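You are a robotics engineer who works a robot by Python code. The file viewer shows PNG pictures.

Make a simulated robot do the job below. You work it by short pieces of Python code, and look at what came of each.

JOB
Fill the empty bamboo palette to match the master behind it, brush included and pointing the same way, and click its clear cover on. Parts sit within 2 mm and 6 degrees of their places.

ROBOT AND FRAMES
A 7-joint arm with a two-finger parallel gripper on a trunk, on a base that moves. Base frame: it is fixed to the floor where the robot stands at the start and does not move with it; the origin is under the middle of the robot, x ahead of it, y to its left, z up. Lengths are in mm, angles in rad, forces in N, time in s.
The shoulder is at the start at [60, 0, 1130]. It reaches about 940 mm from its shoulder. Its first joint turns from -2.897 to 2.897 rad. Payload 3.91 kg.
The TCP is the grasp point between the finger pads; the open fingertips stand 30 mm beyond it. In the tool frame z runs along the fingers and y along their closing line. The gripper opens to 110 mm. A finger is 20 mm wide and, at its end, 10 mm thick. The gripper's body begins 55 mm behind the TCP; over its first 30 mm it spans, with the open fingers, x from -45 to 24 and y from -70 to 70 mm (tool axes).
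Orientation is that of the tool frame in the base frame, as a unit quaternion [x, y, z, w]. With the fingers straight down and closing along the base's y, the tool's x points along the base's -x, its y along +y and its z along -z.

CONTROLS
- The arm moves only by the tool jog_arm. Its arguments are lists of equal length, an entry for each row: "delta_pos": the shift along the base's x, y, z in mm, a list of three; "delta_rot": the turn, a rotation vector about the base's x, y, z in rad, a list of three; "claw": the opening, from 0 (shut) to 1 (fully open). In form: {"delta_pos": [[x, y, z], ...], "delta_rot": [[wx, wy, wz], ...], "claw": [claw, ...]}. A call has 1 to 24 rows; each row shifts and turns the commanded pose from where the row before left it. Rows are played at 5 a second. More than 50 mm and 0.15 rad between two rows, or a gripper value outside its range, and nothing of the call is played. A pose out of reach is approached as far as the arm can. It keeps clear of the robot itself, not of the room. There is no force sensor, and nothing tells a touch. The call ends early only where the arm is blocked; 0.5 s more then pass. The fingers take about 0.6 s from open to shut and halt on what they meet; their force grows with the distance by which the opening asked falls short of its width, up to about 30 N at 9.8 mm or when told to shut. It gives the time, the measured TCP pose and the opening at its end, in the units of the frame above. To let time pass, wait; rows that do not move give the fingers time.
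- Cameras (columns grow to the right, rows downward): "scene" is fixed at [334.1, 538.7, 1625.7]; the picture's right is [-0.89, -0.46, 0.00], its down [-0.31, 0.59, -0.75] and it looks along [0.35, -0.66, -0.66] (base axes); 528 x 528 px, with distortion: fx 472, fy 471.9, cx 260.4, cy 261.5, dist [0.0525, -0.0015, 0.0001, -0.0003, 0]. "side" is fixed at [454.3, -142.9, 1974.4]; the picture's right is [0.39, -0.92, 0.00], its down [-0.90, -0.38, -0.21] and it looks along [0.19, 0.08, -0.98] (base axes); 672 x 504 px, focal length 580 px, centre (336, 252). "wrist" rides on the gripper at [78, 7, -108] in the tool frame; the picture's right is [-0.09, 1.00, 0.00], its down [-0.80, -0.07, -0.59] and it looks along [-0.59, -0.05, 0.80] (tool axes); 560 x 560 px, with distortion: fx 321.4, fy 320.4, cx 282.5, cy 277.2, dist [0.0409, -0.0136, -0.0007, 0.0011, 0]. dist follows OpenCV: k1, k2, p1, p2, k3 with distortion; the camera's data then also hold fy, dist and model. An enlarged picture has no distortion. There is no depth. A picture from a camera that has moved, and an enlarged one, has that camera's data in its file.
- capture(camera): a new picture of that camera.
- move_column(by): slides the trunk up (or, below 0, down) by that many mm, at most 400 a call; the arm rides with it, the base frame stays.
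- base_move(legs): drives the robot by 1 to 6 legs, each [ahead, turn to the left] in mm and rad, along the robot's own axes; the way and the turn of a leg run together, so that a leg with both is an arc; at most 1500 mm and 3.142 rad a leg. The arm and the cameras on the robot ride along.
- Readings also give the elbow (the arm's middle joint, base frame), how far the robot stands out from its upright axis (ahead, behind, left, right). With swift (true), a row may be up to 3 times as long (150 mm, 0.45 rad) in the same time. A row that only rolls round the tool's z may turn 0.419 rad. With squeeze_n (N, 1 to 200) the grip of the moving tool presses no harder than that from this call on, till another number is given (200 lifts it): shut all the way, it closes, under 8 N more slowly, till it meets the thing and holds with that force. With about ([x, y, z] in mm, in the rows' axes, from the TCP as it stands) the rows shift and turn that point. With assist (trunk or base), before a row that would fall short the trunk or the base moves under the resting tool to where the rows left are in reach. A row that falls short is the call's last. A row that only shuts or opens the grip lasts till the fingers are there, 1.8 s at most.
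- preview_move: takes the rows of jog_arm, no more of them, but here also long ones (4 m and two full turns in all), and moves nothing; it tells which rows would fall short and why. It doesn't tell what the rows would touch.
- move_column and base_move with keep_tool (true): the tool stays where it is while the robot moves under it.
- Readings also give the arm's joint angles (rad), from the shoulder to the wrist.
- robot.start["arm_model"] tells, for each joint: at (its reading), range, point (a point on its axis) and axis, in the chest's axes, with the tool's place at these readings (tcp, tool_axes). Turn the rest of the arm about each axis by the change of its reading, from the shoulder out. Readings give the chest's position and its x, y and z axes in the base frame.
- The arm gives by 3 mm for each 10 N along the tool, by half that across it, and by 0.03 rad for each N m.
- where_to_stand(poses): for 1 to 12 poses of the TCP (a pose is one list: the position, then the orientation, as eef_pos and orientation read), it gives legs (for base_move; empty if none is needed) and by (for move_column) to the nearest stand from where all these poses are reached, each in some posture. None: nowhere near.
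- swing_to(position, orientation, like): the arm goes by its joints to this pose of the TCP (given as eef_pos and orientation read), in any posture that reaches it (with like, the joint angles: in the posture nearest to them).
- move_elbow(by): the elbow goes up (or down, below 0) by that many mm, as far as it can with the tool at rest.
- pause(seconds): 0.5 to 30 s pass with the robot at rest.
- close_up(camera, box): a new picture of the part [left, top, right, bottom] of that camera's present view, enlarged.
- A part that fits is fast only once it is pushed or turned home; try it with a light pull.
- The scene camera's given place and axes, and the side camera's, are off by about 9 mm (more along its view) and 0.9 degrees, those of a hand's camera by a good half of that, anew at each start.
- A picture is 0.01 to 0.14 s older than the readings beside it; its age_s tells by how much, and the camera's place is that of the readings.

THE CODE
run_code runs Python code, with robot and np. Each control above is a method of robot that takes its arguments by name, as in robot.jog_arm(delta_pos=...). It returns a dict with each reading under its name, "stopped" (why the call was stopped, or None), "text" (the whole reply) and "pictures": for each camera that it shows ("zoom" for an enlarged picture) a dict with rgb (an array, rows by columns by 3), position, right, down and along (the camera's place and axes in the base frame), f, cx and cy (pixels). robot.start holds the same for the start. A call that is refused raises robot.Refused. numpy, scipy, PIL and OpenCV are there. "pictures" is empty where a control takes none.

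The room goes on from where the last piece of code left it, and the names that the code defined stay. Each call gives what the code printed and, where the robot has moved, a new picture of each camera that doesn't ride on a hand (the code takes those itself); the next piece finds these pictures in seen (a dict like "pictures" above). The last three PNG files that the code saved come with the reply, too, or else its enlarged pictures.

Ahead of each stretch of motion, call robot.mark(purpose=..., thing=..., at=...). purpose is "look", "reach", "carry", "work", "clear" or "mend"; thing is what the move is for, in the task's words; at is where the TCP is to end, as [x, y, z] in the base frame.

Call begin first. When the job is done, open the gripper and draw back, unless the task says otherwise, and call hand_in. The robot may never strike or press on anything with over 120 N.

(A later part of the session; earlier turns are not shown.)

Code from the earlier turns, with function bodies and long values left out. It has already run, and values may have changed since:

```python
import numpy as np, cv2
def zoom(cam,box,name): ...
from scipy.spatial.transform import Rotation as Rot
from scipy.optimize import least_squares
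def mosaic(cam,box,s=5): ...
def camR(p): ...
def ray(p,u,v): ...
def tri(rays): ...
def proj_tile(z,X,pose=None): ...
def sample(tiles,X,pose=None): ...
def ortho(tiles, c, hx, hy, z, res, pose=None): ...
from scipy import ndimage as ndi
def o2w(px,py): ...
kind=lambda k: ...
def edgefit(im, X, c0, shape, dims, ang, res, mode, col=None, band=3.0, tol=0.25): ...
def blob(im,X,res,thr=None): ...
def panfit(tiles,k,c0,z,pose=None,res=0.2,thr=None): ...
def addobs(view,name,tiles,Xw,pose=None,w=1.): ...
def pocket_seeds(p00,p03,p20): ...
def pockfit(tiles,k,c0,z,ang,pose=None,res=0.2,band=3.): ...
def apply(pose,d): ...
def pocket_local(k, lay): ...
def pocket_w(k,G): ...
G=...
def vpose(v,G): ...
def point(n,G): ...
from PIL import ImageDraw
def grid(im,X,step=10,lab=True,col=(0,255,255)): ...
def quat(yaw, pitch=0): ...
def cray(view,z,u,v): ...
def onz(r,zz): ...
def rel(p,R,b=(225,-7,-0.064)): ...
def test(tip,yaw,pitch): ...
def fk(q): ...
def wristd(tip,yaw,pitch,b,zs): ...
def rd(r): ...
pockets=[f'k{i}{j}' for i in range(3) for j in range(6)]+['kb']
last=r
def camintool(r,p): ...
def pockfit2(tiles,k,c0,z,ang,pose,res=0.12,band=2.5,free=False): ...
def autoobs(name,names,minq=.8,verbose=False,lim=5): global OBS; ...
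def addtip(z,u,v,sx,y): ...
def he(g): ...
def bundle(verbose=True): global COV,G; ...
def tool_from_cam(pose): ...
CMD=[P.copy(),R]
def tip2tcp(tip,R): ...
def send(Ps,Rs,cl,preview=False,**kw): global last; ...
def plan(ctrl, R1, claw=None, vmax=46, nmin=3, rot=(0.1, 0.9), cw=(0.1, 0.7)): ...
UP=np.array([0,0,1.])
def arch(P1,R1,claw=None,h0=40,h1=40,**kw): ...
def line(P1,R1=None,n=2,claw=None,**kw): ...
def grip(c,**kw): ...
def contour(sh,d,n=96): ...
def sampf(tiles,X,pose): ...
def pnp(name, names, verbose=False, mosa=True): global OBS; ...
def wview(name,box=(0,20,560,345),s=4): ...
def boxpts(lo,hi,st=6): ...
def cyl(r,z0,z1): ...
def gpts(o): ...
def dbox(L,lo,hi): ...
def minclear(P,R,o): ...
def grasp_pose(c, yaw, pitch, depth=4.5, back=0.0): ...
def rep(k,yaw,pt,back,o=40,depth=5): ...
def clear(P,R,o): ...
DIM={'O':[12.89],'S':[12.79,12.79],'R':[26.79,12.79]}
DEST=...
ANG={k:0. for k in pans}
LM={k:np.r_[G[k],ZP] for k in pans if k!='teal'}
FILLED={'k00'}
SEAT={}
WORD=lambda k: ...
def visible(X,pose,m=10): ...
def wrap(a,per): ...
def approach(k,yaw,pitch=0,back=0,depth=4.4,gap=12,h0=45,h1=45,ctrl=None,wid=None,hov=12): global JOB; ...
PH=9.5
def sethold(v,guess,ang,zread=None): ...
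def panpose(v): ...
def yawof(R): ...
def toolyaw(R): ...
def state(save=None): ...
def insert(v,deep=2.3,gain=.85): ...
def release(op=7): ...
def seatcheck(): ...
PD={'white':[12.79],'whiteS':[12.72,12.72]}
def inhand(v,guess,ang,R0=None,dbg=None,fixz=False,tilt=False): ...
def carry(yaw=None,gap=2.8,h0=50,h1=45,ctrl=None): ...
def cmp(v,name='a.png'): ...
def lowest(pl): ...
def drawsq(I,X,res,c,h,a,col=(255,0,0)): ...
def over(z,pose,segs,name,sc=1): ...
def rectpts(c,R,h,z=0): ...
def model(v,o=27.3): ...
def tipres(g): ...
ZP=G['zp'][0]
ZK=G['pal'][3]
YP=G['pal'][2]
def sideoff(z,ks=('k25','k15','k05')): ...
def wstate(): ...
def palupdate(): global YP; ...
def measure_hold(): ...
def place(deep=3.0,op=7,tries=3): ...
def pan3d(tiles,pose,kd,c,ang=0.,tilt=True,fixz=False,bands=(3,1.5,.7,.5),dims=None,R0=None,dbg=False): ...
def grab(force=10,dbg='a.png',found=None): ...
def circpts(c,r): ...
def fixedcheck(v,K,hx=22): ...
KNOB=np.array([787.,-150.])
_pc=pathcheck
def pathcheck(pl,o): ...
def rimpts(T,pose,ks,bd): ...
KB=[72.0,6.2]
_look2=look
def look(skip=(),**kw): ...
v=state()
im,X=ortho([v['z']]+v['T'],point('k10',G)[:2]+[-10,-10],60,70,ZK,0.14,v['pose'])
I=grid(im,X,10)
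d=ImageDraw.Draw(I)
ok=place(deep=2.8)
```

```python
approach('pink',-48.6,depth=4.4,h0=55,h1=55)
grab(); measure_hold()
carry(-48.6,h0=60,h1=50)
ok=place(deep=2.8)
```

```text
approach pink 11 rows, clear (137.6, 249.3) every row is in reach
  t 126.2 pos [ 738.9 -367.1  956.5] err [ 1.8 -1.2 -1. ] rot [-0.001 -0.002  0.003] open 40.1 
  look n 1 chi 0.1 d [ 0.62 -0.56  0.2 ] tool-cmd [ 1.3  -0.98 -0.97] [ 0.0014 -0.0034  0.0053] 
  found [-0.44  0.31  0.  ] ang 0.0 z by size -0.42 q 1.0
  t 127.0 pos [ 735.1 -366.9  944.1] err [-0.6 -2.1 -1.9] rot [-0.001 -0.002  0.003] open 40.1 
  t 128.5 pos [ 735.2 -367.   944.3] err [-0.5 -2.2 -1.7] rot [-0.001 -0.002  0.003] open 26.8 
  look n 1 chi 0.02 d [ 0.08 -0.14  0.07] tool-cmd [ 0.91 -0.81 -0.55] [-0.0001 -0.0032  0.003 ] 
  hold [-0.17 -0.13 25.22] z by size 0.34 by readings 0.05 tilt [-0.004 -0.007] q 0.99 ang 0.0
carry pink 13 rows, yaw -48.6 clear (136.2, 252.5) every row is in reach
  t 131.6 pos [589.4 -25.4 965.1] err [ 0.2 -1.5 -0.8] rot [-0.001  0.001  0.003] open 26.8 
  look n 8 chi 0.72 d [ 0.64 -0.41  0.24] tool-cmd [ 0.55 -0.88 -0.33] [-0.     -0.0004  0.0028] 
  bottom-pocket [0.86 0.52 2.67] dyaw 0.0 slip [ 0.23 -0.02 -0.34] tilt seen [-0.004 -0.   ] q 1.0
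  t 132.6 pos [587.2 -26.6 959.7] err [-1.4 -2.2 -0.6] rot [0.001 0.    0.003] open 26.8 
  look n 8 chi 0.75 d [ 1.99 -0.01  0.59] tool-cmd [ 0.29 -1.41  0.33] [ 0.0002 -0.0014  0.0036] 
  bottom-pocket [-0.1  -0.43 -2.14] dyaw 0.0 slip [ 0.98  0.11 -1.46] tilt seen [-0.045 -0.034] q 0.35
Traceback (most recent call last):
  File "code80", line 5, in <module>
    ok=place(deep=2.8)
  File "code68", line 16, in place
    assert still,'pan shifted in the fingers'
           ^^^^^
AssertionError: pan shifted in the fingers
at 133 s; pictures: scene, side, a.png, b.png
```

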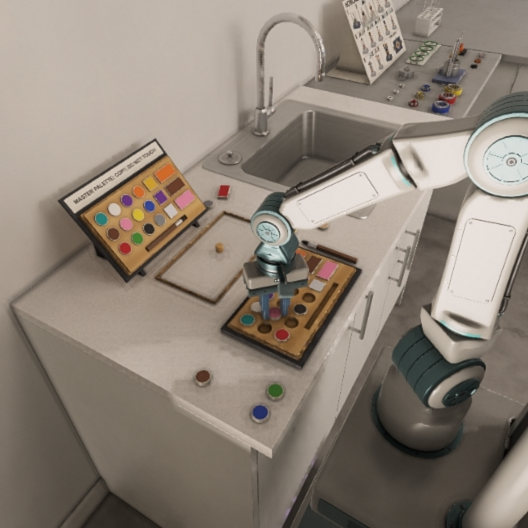

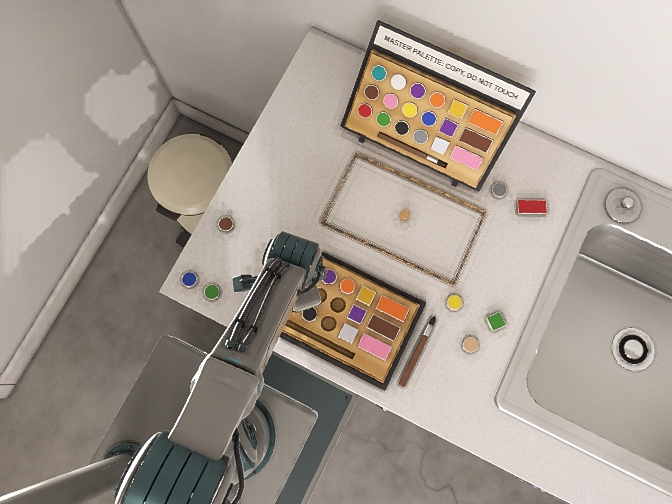

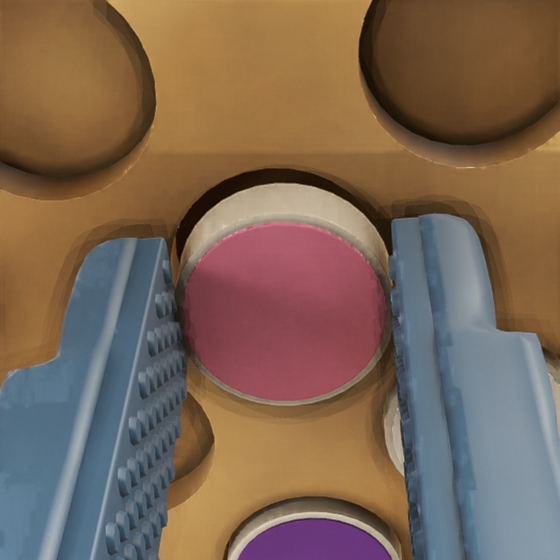

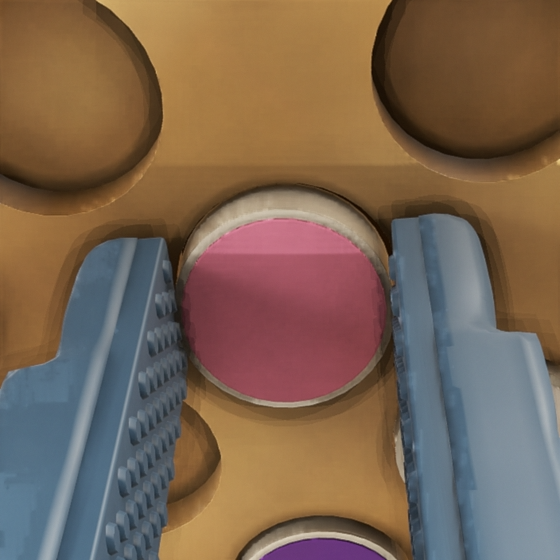

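```python
def edges(v):
    K=point(DEST[JOB['k']],G); p,q=inhand(v,v['X'],yawof(v['Rp']),tilt=True); Rt_=Rot.from_rotvec([p[4],p[5],0]); f=v['R'].apply([-1,0,0]); f[2]=0; f/=np.linalg.norm(f)
    b=p[:3]+Rt_.apply([0,0,-PH])-K
    print('  face',(p[:3]-K).round(2),'q',q,'bottom centre',b.round(2),'far edge',round((b+Rt_.apply(14*f))@f,2),round((b+Rt_.apply(14*f))[2],2),'near edge',round((b-Rt_.apply(14*f))@f,2),round((b-Rt_.apply(14*f))[2],2),'in hand',v['R'].inv().apply(p[:3]-v['P']).round(2))
    return p,b,f
v=state(); p,b,f=edges(v); print(JOB['hold'])
zoom('scene',[250,285,310,345],'a'); zoom('wrist',[232,195,316,279],'b')
```

```text
look n 8 chi 0.74 d [ 1.99 -0.01  0.59] tool-cmd [ 0.29 -1.41  0.33] [ 0.0002 -0.0014  0.0036] 
  bottom-pocket [-0.1  -0.43 -2.14] dyaw 0.0 slip [ 0.92  0.12 -1.39] tilt seen [-0.044 -0.033] q 0.4
  face [-0.36 -0.15  7.57] q 1.0 bottom centre [-0.04 -0.57 -1.91] far edge 14.38 -1.15 near edge -13.58 -2.68 in hand [ 0.29 -0.05 24.88]
[-0.08128912 -0.05       25.08857398]
at 133 s; pictures: a.png, b.png
```

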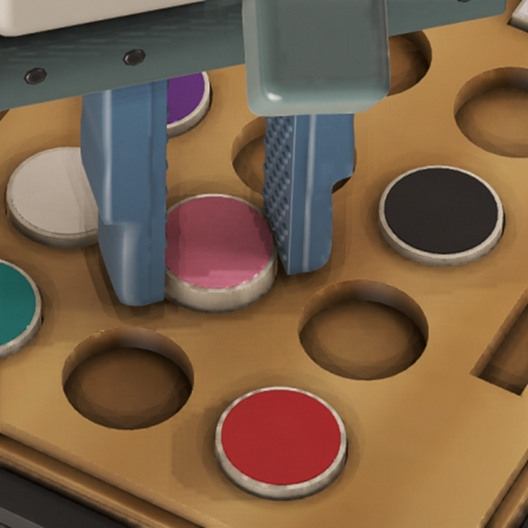

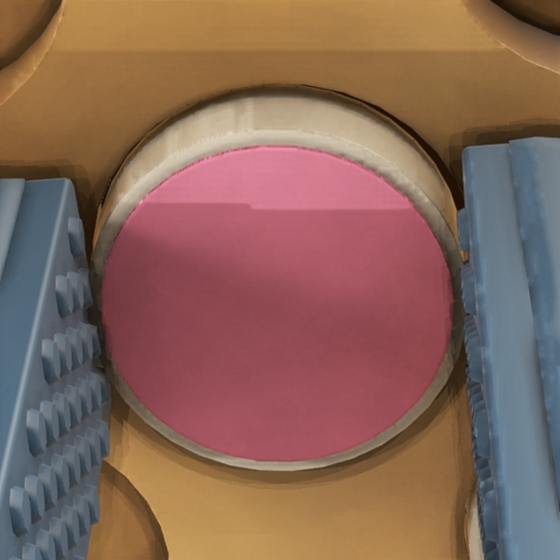

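```python
ok=release()
```

```text
t 133.1 pos [587.1 -26.7 959.6] err [-1.5 -2.3 -0.7] rot [0.001 0.    0.003] open 34.8 
  look n 8 chi 0.71 d [1.97 0.04 0.58] tool-cmd [ 0.23 -1.45  0.2 ] [ 0.0005 -0.0012  0.0033] 
  seat pink [0.47 0.07 3.19] tilt [-0.006 -0.003] at 2.6: [ 0.6  -0.12  2.8 ] dyaw 0.0 q 1.0
  SEATED
at 133 s; pictures: scene, side, c.png
```

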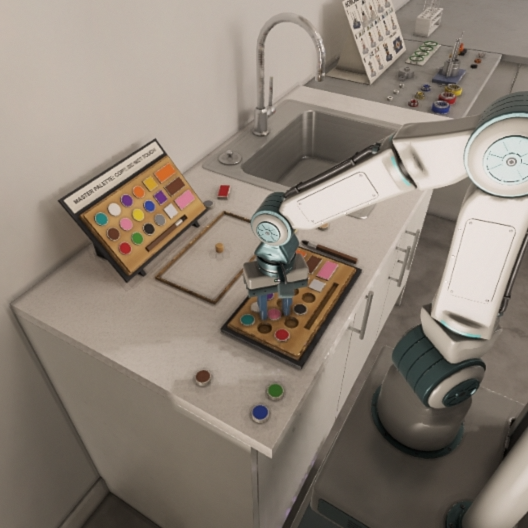

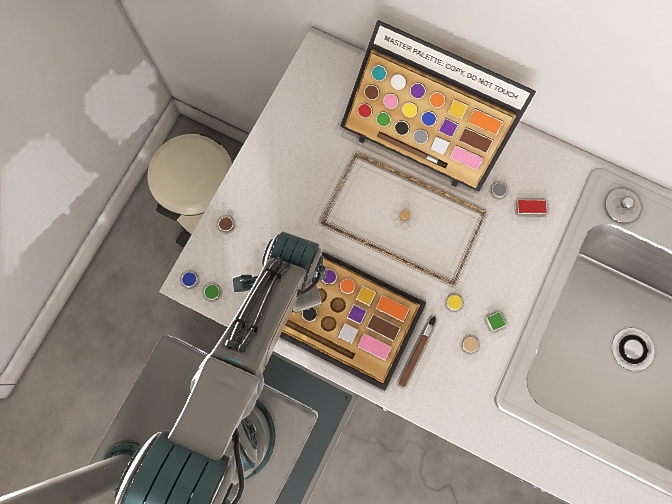

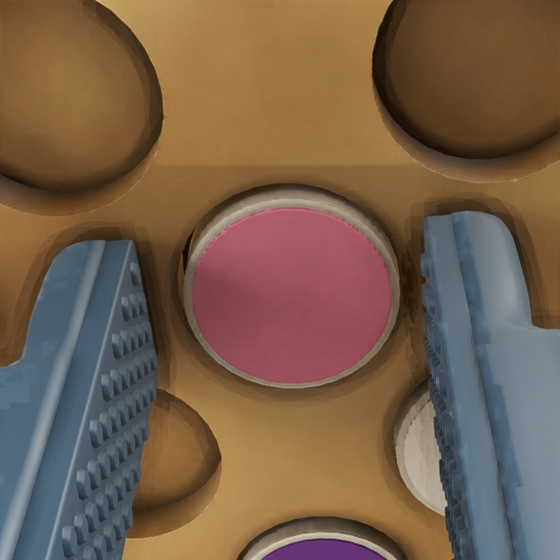

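```python
approach('yellow',0,depth=4.4,h0=55,h1=50)
grab(); measure_hold()
carry(41.4,h0=55,h1=50)
ok=place(deep=2.8)
```

```text
approach yellow 10 rows, clear (171.9, 316.4) every row is in reach
  t 135.6 pos [ 671.5 -299.2  957. ] err [-2.6 -2.8 -0.5] rot [-0.002  0.004  0.   ] open 39.8 
  look n 2 chi 0.19 d [-0.1  -1.44  0.2 ] tool-cmd [-1.65 -2.7   0.24] [-0.0005  0.0015 -0.0008] 
  found [0.03 0.03 0.  ] ang -0.0 z by size 0.03 q 1.0
  t 136.4 pos [ 674.5 -296.1  943.1] err [-0.9 -2.2 -2.1] rot [-0.002  0.004  0.   ] open 39.8 
  t 137.6 pos [ 673.5 -296.4  944. ] err [-1.9 -2.5 -1.2] rot [-0.002  0.004  0.   ] open 27.2 
  look n 2 chi 0.24 d [ 0.54  0.32 -0.84] tool-cmd [-0.28 -1.08 -0.32] [-0.0028  0.0019 -0.0012] 
  hold [ 1.09 -0.06 24.88] z by size 0.03 by readings -0.07 tilt [ 0.001 -0.002] q 1.0 ang -0.0
carry yellow 11 rows, yaw 41.4 clear (170.3, 316.3) every row is in reach
  t 140.2 pos [587.1 -63.1 965. ] err [-0.7 -2.  -0.6] rot [ 0.003  0.002 -0.001] open 27.2 
  look n 9 chi 0.71 d [-1.66 -0.65  1.77] tool-cmd [-0.11 -1.74  0.52] [ 0.0021  0.002  -0.0011] 
  bottom-pocket [ 0.12 -0.26  3.52] dyaw 0.0 slip [ 0.1   0.03 -0.07] tilt seen [ 0.003 -0.001] q 0.98
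  t 141.1 pos [588.5 -62.6 960.5] err [ 0.8 -1.8  1.2] rot [ 0.004  0.004 -0.001] open 27.2 
  look n 9 chi 0.72 d [-0.75 -0.4   0.58] tool-cmd [ 0.43 -1.59  0.53] [ 0.005   0.002  -0.0012] 
  bottom-pocket [ 0.55  0.2  -2.79] dyaw 0.0 slip [ 0.    0.03 -0.01] tilt seen [ 0.005 -0.003] q 0.98
  t 141.7 pos [588.5 -62.6 960.4] err [ 0.8 -1.8  1.1] rot [ 0.004  0.004 -0.001] open 35.0 
  look n 9 chi 0.74 d [-0.71 -0.42  0.52] tool-cmd [ 0.38 -1.61  0.48] [ 0.005   0.002  -0.0012] 
  seat yellow [0.42 0.13 2.94] tilt [ 0.005 -0.004] at 2.6: [0.49 0.17 2.8 ] dyaw -0.0 q 1.0
  SEATED
at 142 s; pictures: scene, side, a.png, b.png, c.png
```

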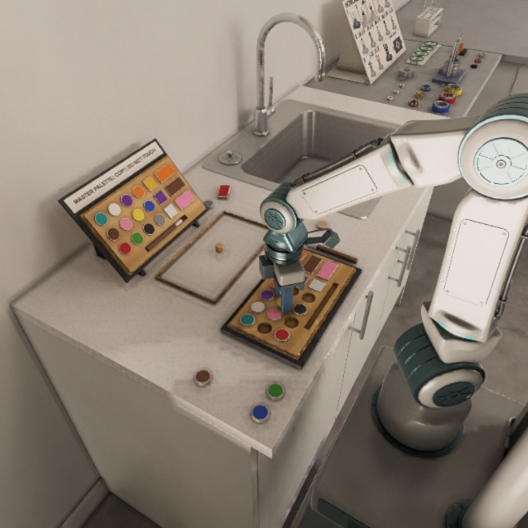

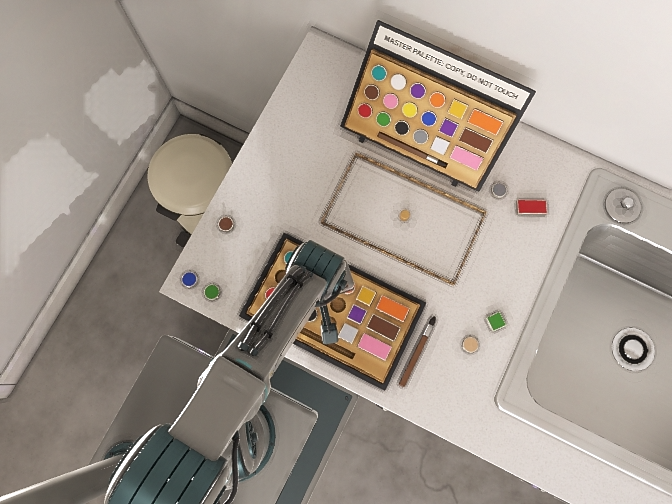

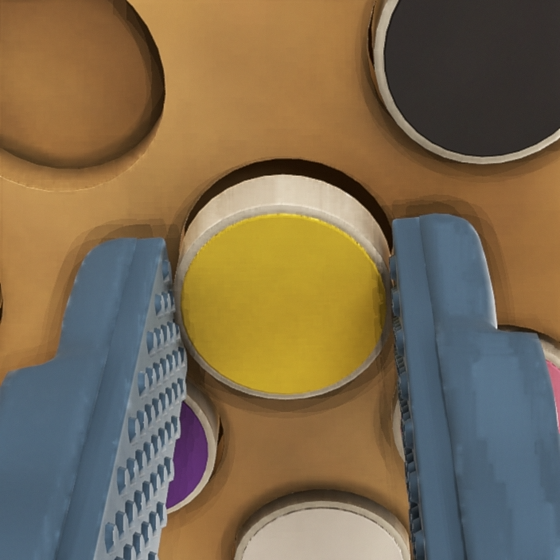

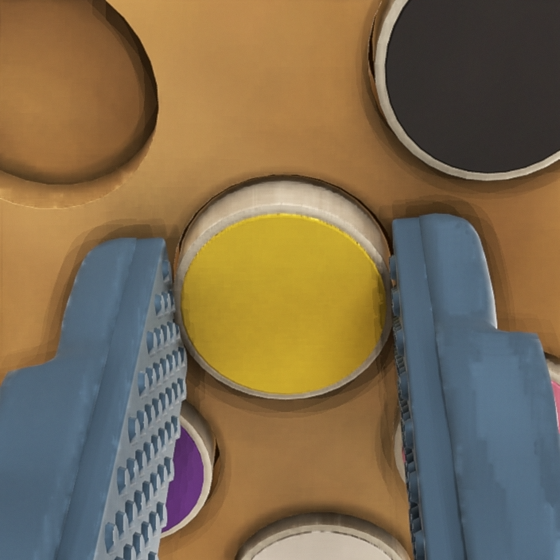

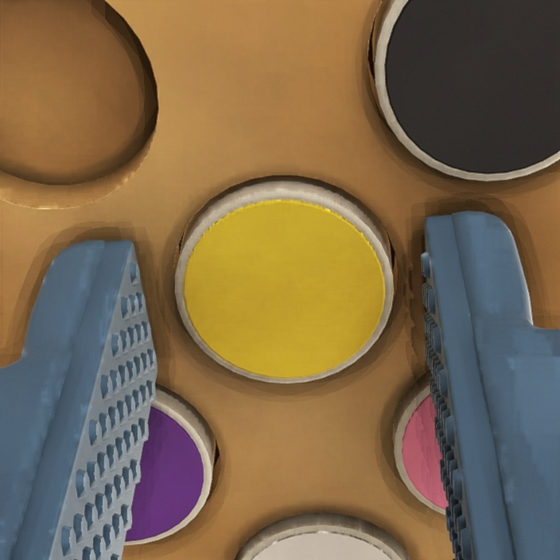

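```python
for y in (65,72,80):
    for pt in (12,15,18): rep('grey',y,pt,5,38,5.3)
P1,R1=grasp_pose(LM['grey'],np.radians(72),np.radians(15),5.3,5)
ctrl=[CMD[0]+UP*60,P1+[-130,-70,70],P1+[-12,-30,40]]
pl=plan(ctrl+[P1+UP*12],R1,38/110,rot=(.1,.85)); print([minclear(P,R,38)[:2] for P,R in zip(pl[0],pl[1])],send(*pl,preview=True))
```

```text
grey 65 12 ('fing', 10.2, 'wrist', 91.6) reach 709
grey 65 15 ('fing', 10.4, 'wrist', 95.1) reach 710
grey 65 18 ('fing', 10.4, 'wrist', 98.6) reach 710
grey 72 12 ('box', 10.7, 'wrist', 87.7) reach 715
grey 72 15 ('fing', 13.7, 'wrist', 90.0) reach 716
grey 72 18 ('fing', 13.7, 'wrist', 92.4) reach 718
grey 80 12 ('box', 8.3, 'wrist', 83.2) reach 720
grey 80 15 ('box', 13.1, 'wrist', 84.2) reach 724
grey 80 18 ('fing', 17.0, 'wrist', 85.3) reach 727
[('body', 255.1), ('body', 246.0), ('body', 226.6), ('fing', 203.7), ('fing', 174.7), ('fing', 143.8), ('fing', 111.6), ('fing', 80.2), ('fing', 57.3), ('fing', 49.7), ('fing', 39.3), ('fing', 19.9), ('fing', 12.1)] every row is in reach
at 142 s; pictures: scene, side
```

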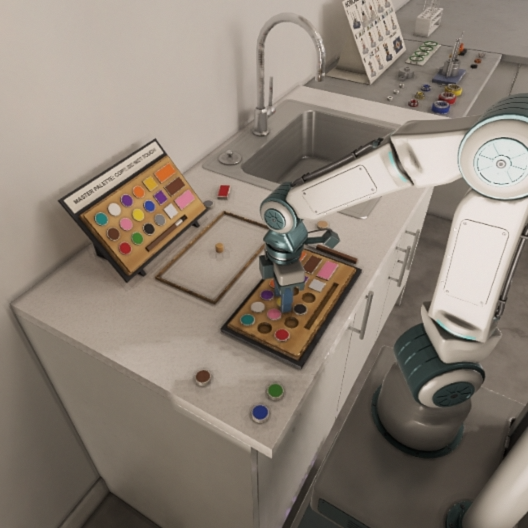

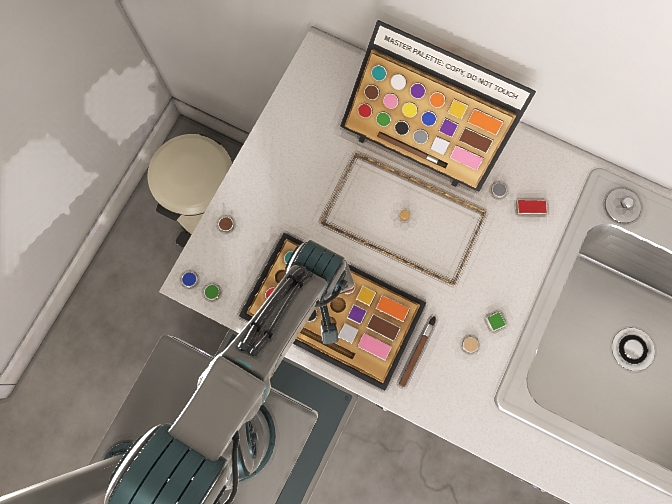

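```python
approach('grey',72,pitch=15,back=5,depth=5.3,gap=10,ctrl=ctrl)
palupdate()
grab(force=11); measure_hold()
print('corner depth',-(CMD[1].apply(np.array([9.7,0,30])-JOB['hold']))[2])
zoom('side',[440,130,580,235],'c')
```

```text
approach grey 13 rows, clear (12.1, 90.0) every row is in reach
  t 144.8 pos [ 911.7 -304.2  958.5] err [ 1.3 -2.   0.4] rot [-0.002  0.     0.   ] open 37.6 
  palette: too few
  look n 1 chi 0.05 d [-0.08 -0.45 -0.14] tool-cmd [ 1.3  -1.71  0.4 ] [-0.0056  0.0004  0.    ] 
  found [-0.15  0.1   0.  ] ang 0.0 z by size 1.01 q 0.96
  t 145.6 pos [ 910.1 -302.4  946.4] err [ 1.1 -1.3  0.2] rot [-0.002 -0.003  0.   ] open 37.6 
  t 147.1 pos [ 910.4 -302.7  946. ] err [ 1.4 -1.6 -0.2] rot [-0.002 -0.003  0.   ] open 26.8 
  look n 1 chi 0.1 d [-0.09 -0.93 -0.29] tool-cmd [ 0.96 -1.75  0.05] [-0.0044 -0.0002  0.    ] 
  hold [ 3.31  0.01 25.75] z by size 0.9 by readings -0.31 tilt [ 0.025 -0.013] q 0.61 ang -0.0
corner depth 5.756939423084711
at 147 s; pictures: scene, side, a.png, b.png, c.png
```

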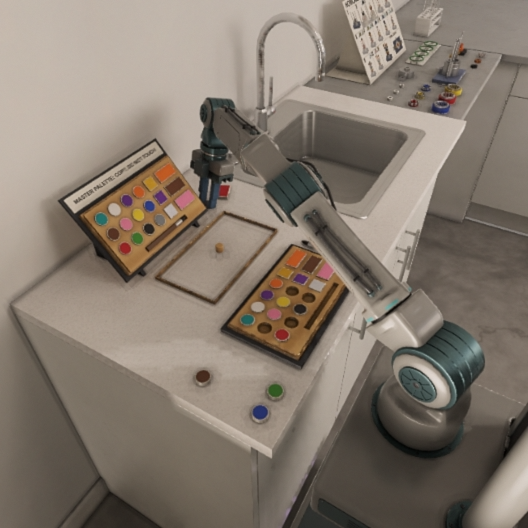

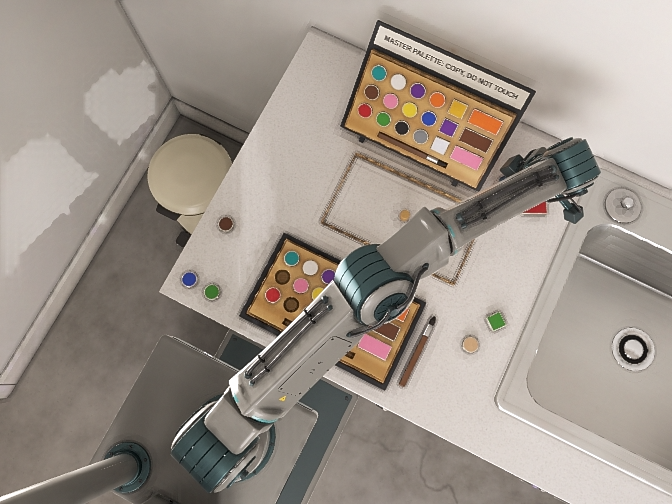

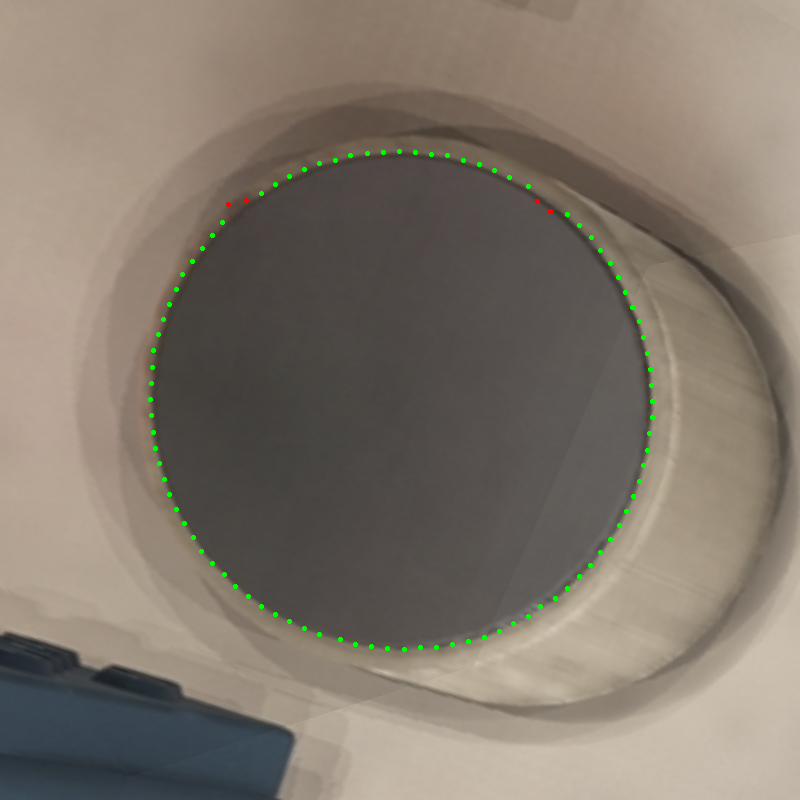

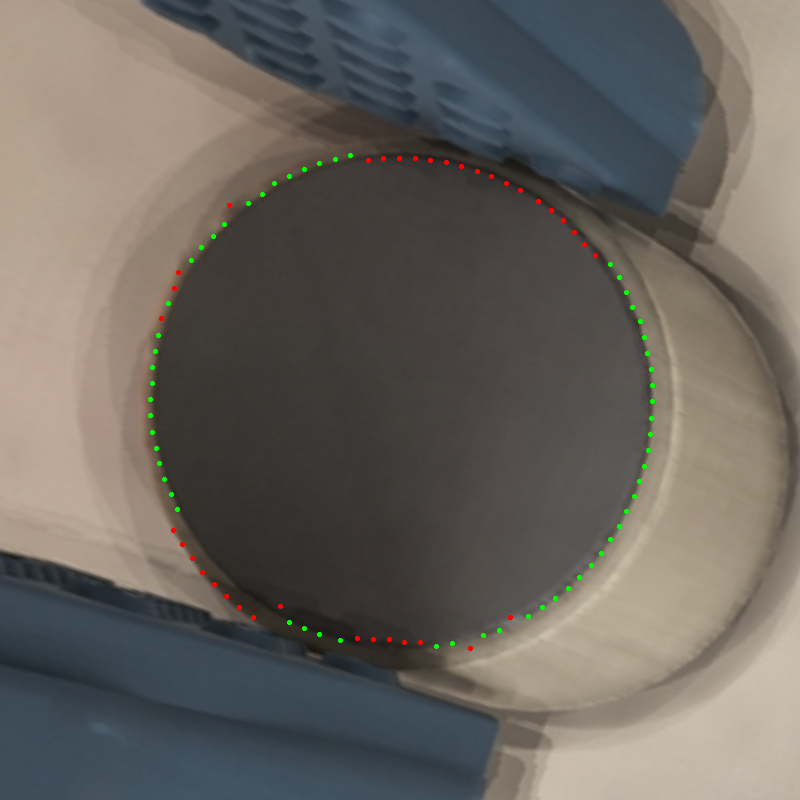

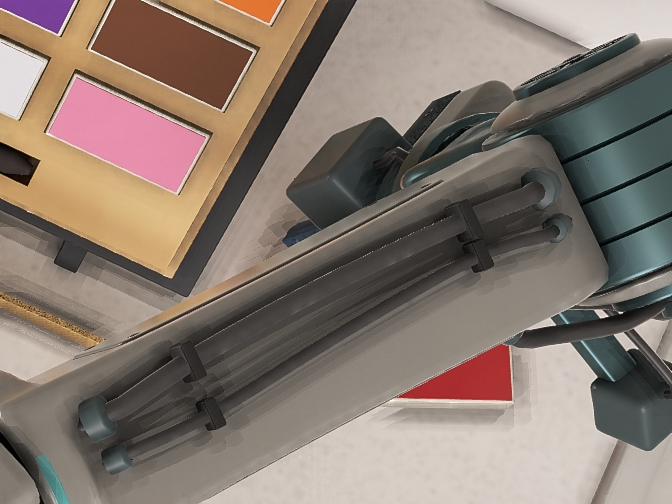

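```python
PD['grey']=[12.94]; LM['grey']=np.r_[G['grey'],ZP]; measure_hold()
K=point('k23',G)
carry(72,gap=2.8,ctrl=[CMD[0]+[-10,-35,55],CMD[0]+[-140,-50,80]],h1=55)
v=state('t.png'); fixedcheck(v,K); cmp(v,'c.png')
```

```text
look n 1 chi 0.1 d [-0.09 -0.93 -0.29] tool-cmd [ 0.96 -1.75  0.05] [-0.0044 -0.0002  0.    ] 
  hold [ 2.93 -0.06 26.42] z by size 0.12 by readings -0.31 tilt [ 0.024 -0.012] q 0.64 ang 0.0
carry grey 15 rows, yaw 72.0 clear (18.0, 94.1) every row is in reach
  t 150.7 pos [ 545.9 -104.5  965.4] err [ 0.4 -3.3 -1.6] rot [ 0.002 -0.002  0.   ] open 26.8 
  look n 6 chi 0.93 d [ 0.23 -0.17  0.11] tool-cmd [ 1.18 -2.59 -0.01] [ 0.0011  0.0008 -0.0015] 
  bottom-pocket [ 1.46 -1.15  2.99] dyaw 0.0 slip [ 0.11  0.04 -0.12] tilt seen [ 0.036 -0.007] q 0.64
side pan - estimate [-2.14 -1.34  0.  ] -0.53 0.19791666666666666
scene pan - estimate [ 0.33 -0.57  0.  ] -0.18 0.2916666666666667
at 151 s; pictures: scene, side, t.png, b.png, c.png
```

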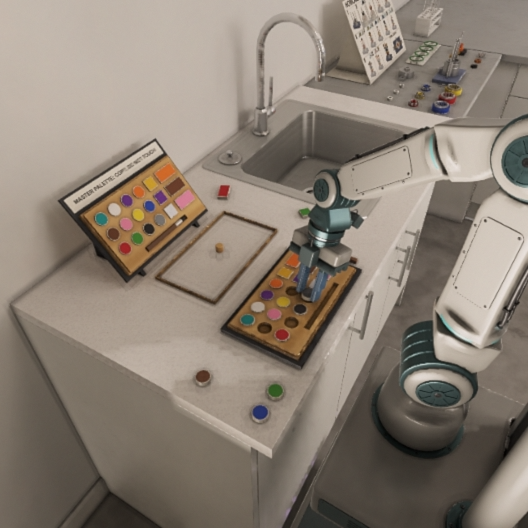

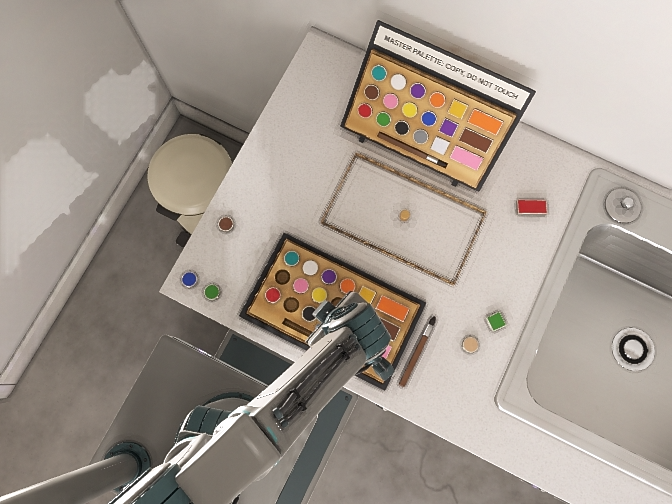

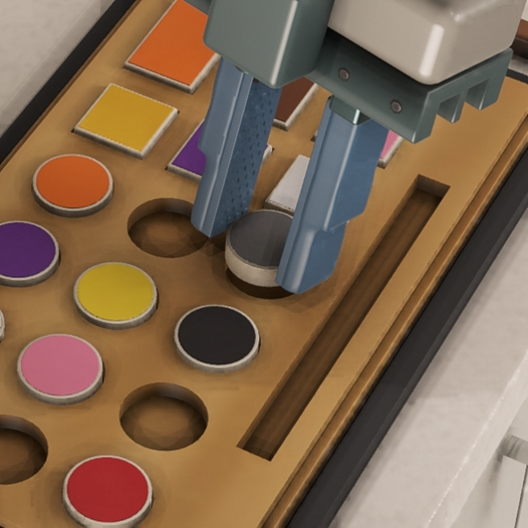

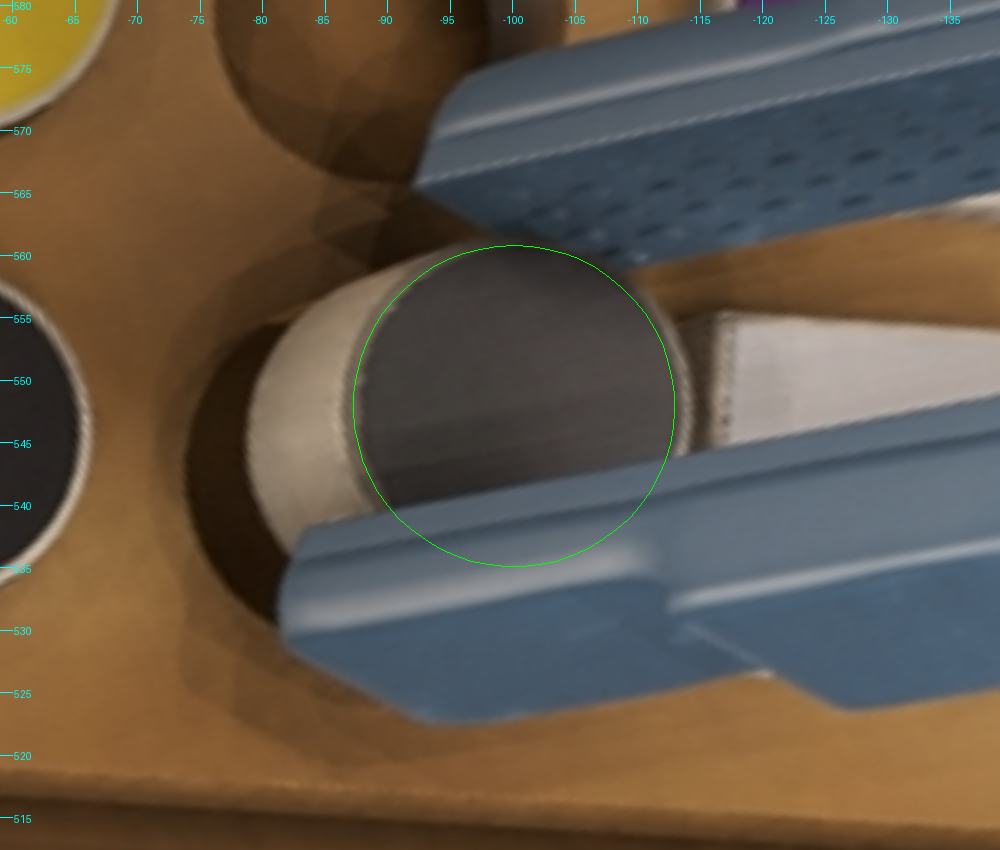

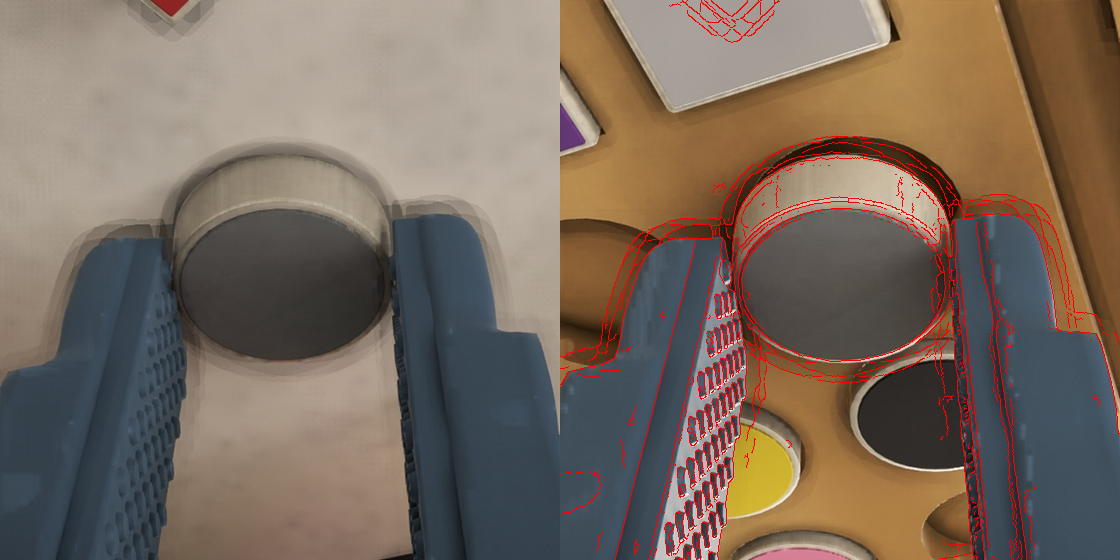

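```python
ray_=(v['X']-v['pose'][0]); ray_/=np.linalg.norm(ray_)
JOB['hold']=JOB['hold']-v['R'].inv().apply(ray_*0.3); v['d']=v['d']-ray_*.3
insert(v,deep=2.6,gain=.88)
v=state(); cmp(v)
if v['d'][2]<-1.4 and np.linalg.norm(v['slip'])<.9: ok=release()
```

```text
t 151.8 pos [ 544.  -103.9  961.3] err [-0.2 -3.9  0.1] rot [ 0.003 -0.001 -0.003] open 26.8 
  look n 7 chi 0.89 d [-0.81  0.28 -0.87] tool-cmd [ 0.56 -2.69 -0.11] [ 0.0029  0.0015 -0.0015] 
  bottom-pocket [-0.48 -0.2  -2.69] dyaw 0.0 slip [-1.02 -0.2   1.83] tilt seen [ 0.019 -0.004] q 0.57
at 152 s; pictures: scene, side, a.png
```

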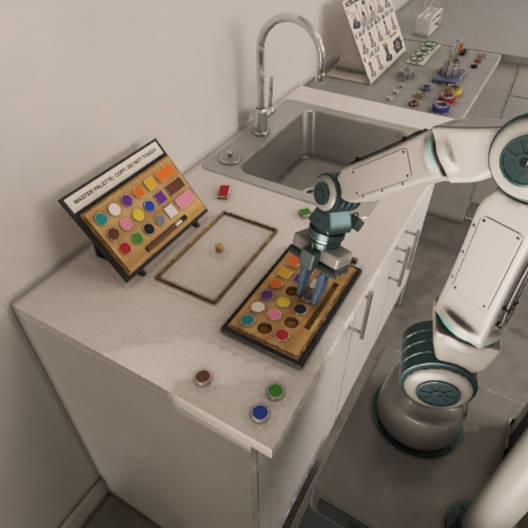

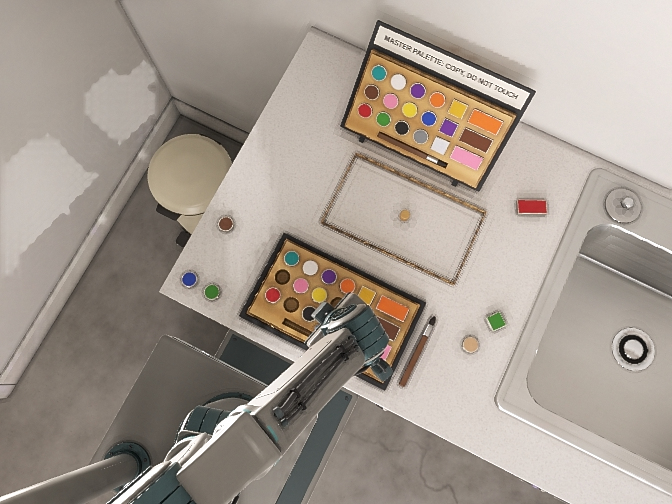

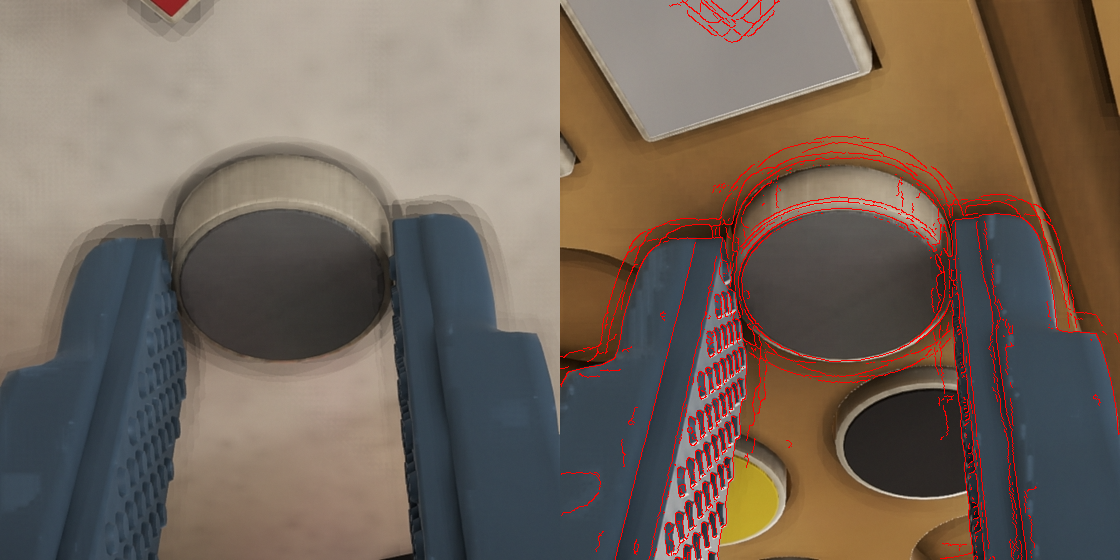

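```python
ok=release()
if ok:
    approach('blue',41.4,depth=4.2,h0=55,h1=50)
    palupdate()
    grab(); measure_hold()
    carry(41.4,h0=55,h1=50)
    ok=place(deep=2.6,op=6)
```

```text
t 153.0 pos [ 541.8 -103.2  961.8] err [-2.4 -3.2  0.6] rot [ 0.003 -0.001 -0.003] open 35.2 
  look n 8 chi 0.75 d [ 0.67 -1.6   0.05] tool-cmd [-0.86 -2.31  0.53] [ 0.0038  0.0006 -0.0016] 
  seat grey [ 0.06 -0.79  3.14] tilt [ 0.008 -0.003] at 2.6: [ 0.2 -0.5  2.8] dyaw -0.0 q 0.85
  SEATED
approach blue 9 rows, clear (298.3, 468.8) every row is in reach
  t 155.2 pos [520.1 168.2 956.6] err [-0.7 -1.3 -1.1] rot [-0.004 -0.001 -0.005] open 40.1 
  palette moved [-0.0525 -0.1207  0.0007] 3
  look n 1 chi 0.15 d [ 0.6  -1.03  0.28] tool-cmd [-0.1  -1.47 -1.47] [-0.0012 -0.0008 -0.0032] 
  found [-0.1 -0.1  0. ] ang 0.0 z by size -1.2 q 0.99
  t 156.1 pos [520.1 169.2 944.7] err [-1.  -1.7 -1.5] rot [-0.001 -0.003 -0.005] open 40.1 
  t 157.3 pos [520.8 170.2 945.8] err [-0.3 -0.7 -0.4] rot [-0.002 -0.001 -0.005] open 27.3 
  look n 1 chi 0.05 d [-0.32 -0.15 -0.14] tool-cmd [ 0.65 -1.2  -0.02] [-0.0013 -0.002  -0.0041] 
  hold [ 0.72 -0.06 26.45] z by size -0.28 by readings -0.27 tilt [0.005 0.002] q 1.0 ang 0.0
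carry blue 11 rows, yaw 41.4 clear (256.7, 417.9) every row is in reach
  t 159.9 pos [ 583.6 -100.7  967.4] err [-1.5 -1.2  0.2] rot [ 0.    -0.001 -0.005] open 27.3 
  look n 11 chi 0.66 d [-0.4  -1.06 -0.  ] tool-cmd [-0.64 -1.22  0.47] [ 0.0016  0.0015 -0.0026] 
  bottom-pocket [-0.4   0.24  3.47] dyaw 0.0 slip [ 0.    0.01 -0.04] tilt seen [ 0.01  -0.002] q 1.0
  t 161.0 pos [ 584.4 -101.3  960.5] err [-1.  -1.7 -0.6] rot [ 0.001  0.001 -0.005] open 27.3 
  look n 11 chi 0.67 d [ 0.6  -0.47 -0.3 ] tool-cmd [ 0.17 -0.99  0.27] [ 0.0033  0.0013 -0.0032] 
  bottom-pocket [ 0.76  0.33 -2.8 ] dyaw 0.0 slip [ 0.09  0.03 -0.15] tilt seen [ 0.012 -0.006] q 0.98
  t 161.5 pos [ 584.4 -101.2  960.4] err [-1.  -1.6 -0.7] rot [ 0.001  0.001 -0.005] open 34.2 
  look n 10 chi 0.68 d [ 0.5  -0.47 -0.19] tool-cmd [ 0.08 -0.77  0.3 ] [ 0.0033  0.001  -0.0029] 
  seat blue [0.61 0.47 2.34] tilt [0.005 0.003] at 2.6: [0.4  0.33 2.8 ] dyaw 0.0 q 0.97
  SEATED
at 162 s; pictures: scene, side, a.png, b.png, c.png
```

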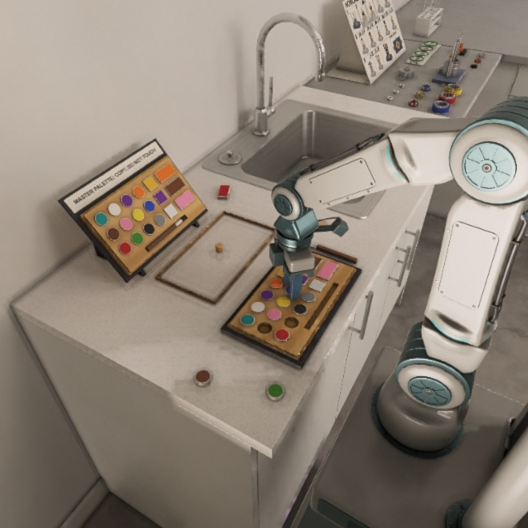

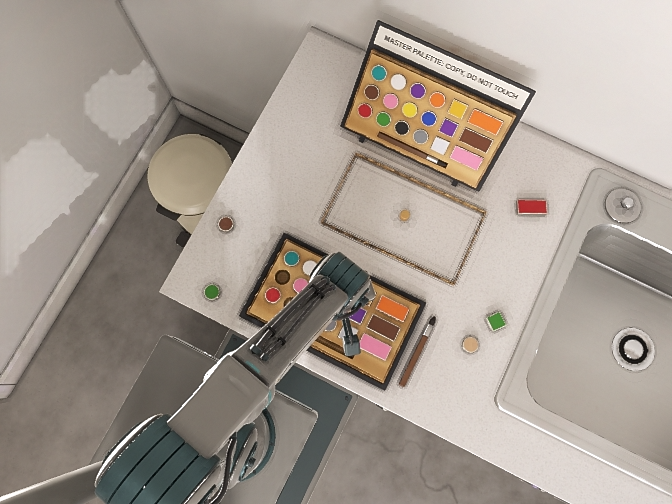

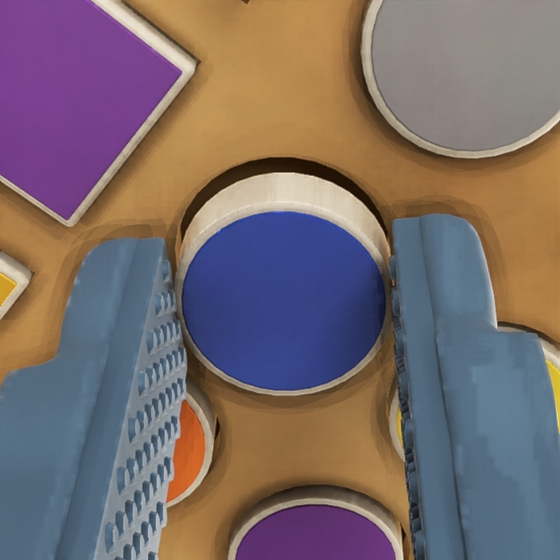

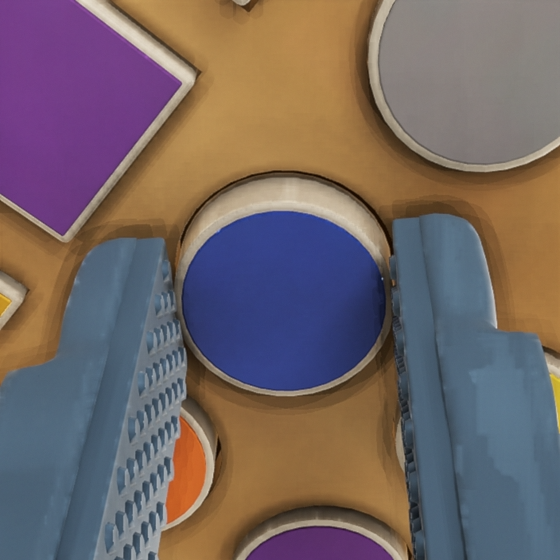

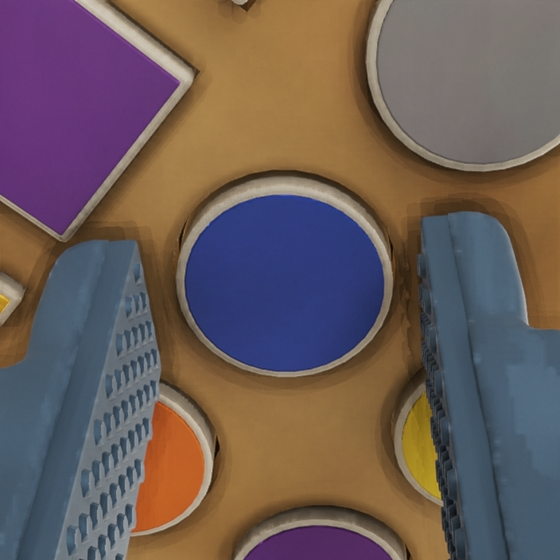

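```python
_ins=insert
def insert(v,deep=2.3,gain=.85):
    v=dict(v); v['d']=v['d']+[.3,0,0]; _ins(v,deep,gain)
approach('green',41.4,depth=4.3,h0=50,h1=50)
grab(); measure_hold()
carry(41.4,h0=50,h1=45)
ok=place(deep=2.7,op=6)
```

```text
approach green 8 rows, clear (259.1, 419.1) every row is in reach
  t 163.8 pos [514.7 121.  957.8] err [-1.2 -0.2  0.2] rot [-0.003  0.001 -0.003] open 39.9 
  look n 1 chi 0.03 d [ 0.08 -0.62  0.34] tool-cmd [0.15 0.23 0.88] [-0.0029 -0.0003 -0.0027] 
  found [ 0.13 -0.25  0.  ] ang 0.0 z by size -0.73 q 1.0
  t 164.6 pos [516.1 121.4 943.4] err [ 0.   0.5 -0.8] rot [-0.003  0.001 -0.003] open 39.9 
  t 165.9 pos [514.6 120.6 943.8] err [-1.5 -0.3 -0.4] rot [-0.003  0.001 -0.003] open 27.5 
  look n 0 chi -1 d [0. 0. 0.] tool-cmd [-0.42  0.93 -0.84] [-0.0018  0.0024 -0.0007] 
  hold [-0.61 -0.04 24.64] z by size -1.49 by readings -0.57 tilt [ 0.003 -0.002] q 1.0 ang 0.0
carry green 9 rows, yaw 41.4 clear (293.8, 455.9) every row is in reach
  t 167.9 pos [549.6 -24.4 965.4] err [-1.3 -2.2  0. ] rot [0.003 0.005 0.001] open 26.9 
  look n 7 chi 0.59 d [-0.34 -0.29  0.96] tool-cmd [-0.2  -1.42  0.14] [0.005  0.0011 0.0009] 
  bottom-pocket [0.07 0.15 3.14] dyaw 0.0 slip [ 0.02  0.09 -0.07] tilt seen [0.014 0.001] q 1.0
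  t 168.8 pos [550.3 -23.7 959.4] err [-0.3 -1.5 -0.1] rot [-0.003 -0.001  0.001] open 26.9 
  look n 7 chi 0.59 d [0.15 0.67 0.22] tool-cmd [-0.01 -1.08  0.44] [ 0.0018 -0.0014  0.0013] 
  bottom-pocket [ 0.02  0.26 -2.4 ] dyaw 0.0 slip [-0.03  0.08  0.04] tilt seen [ 0.004 -0.005] q 1.0
  t 169.4 pos [550.2 -23.7 959.4] err [-0.4 -1.5 -0.1] rot [-0.003 -0.001  0.001] open 33.6 
  look n 7 chi 0.6 d [0.19 0.59 0.23] tool-cmd [-0.16 -1.06  0.36] [ 0.0018 -0.0015  0.0012] 
  seat green [-0.    0.4   2.67] tilt [ 0.009 -0.001] at 2.6: [-0.06  0.35  2.8 ] dyaw -0.0 q 1.0
  SEATED
at 169 s; pictures: scene, side, a.png, b.png, c.png
```

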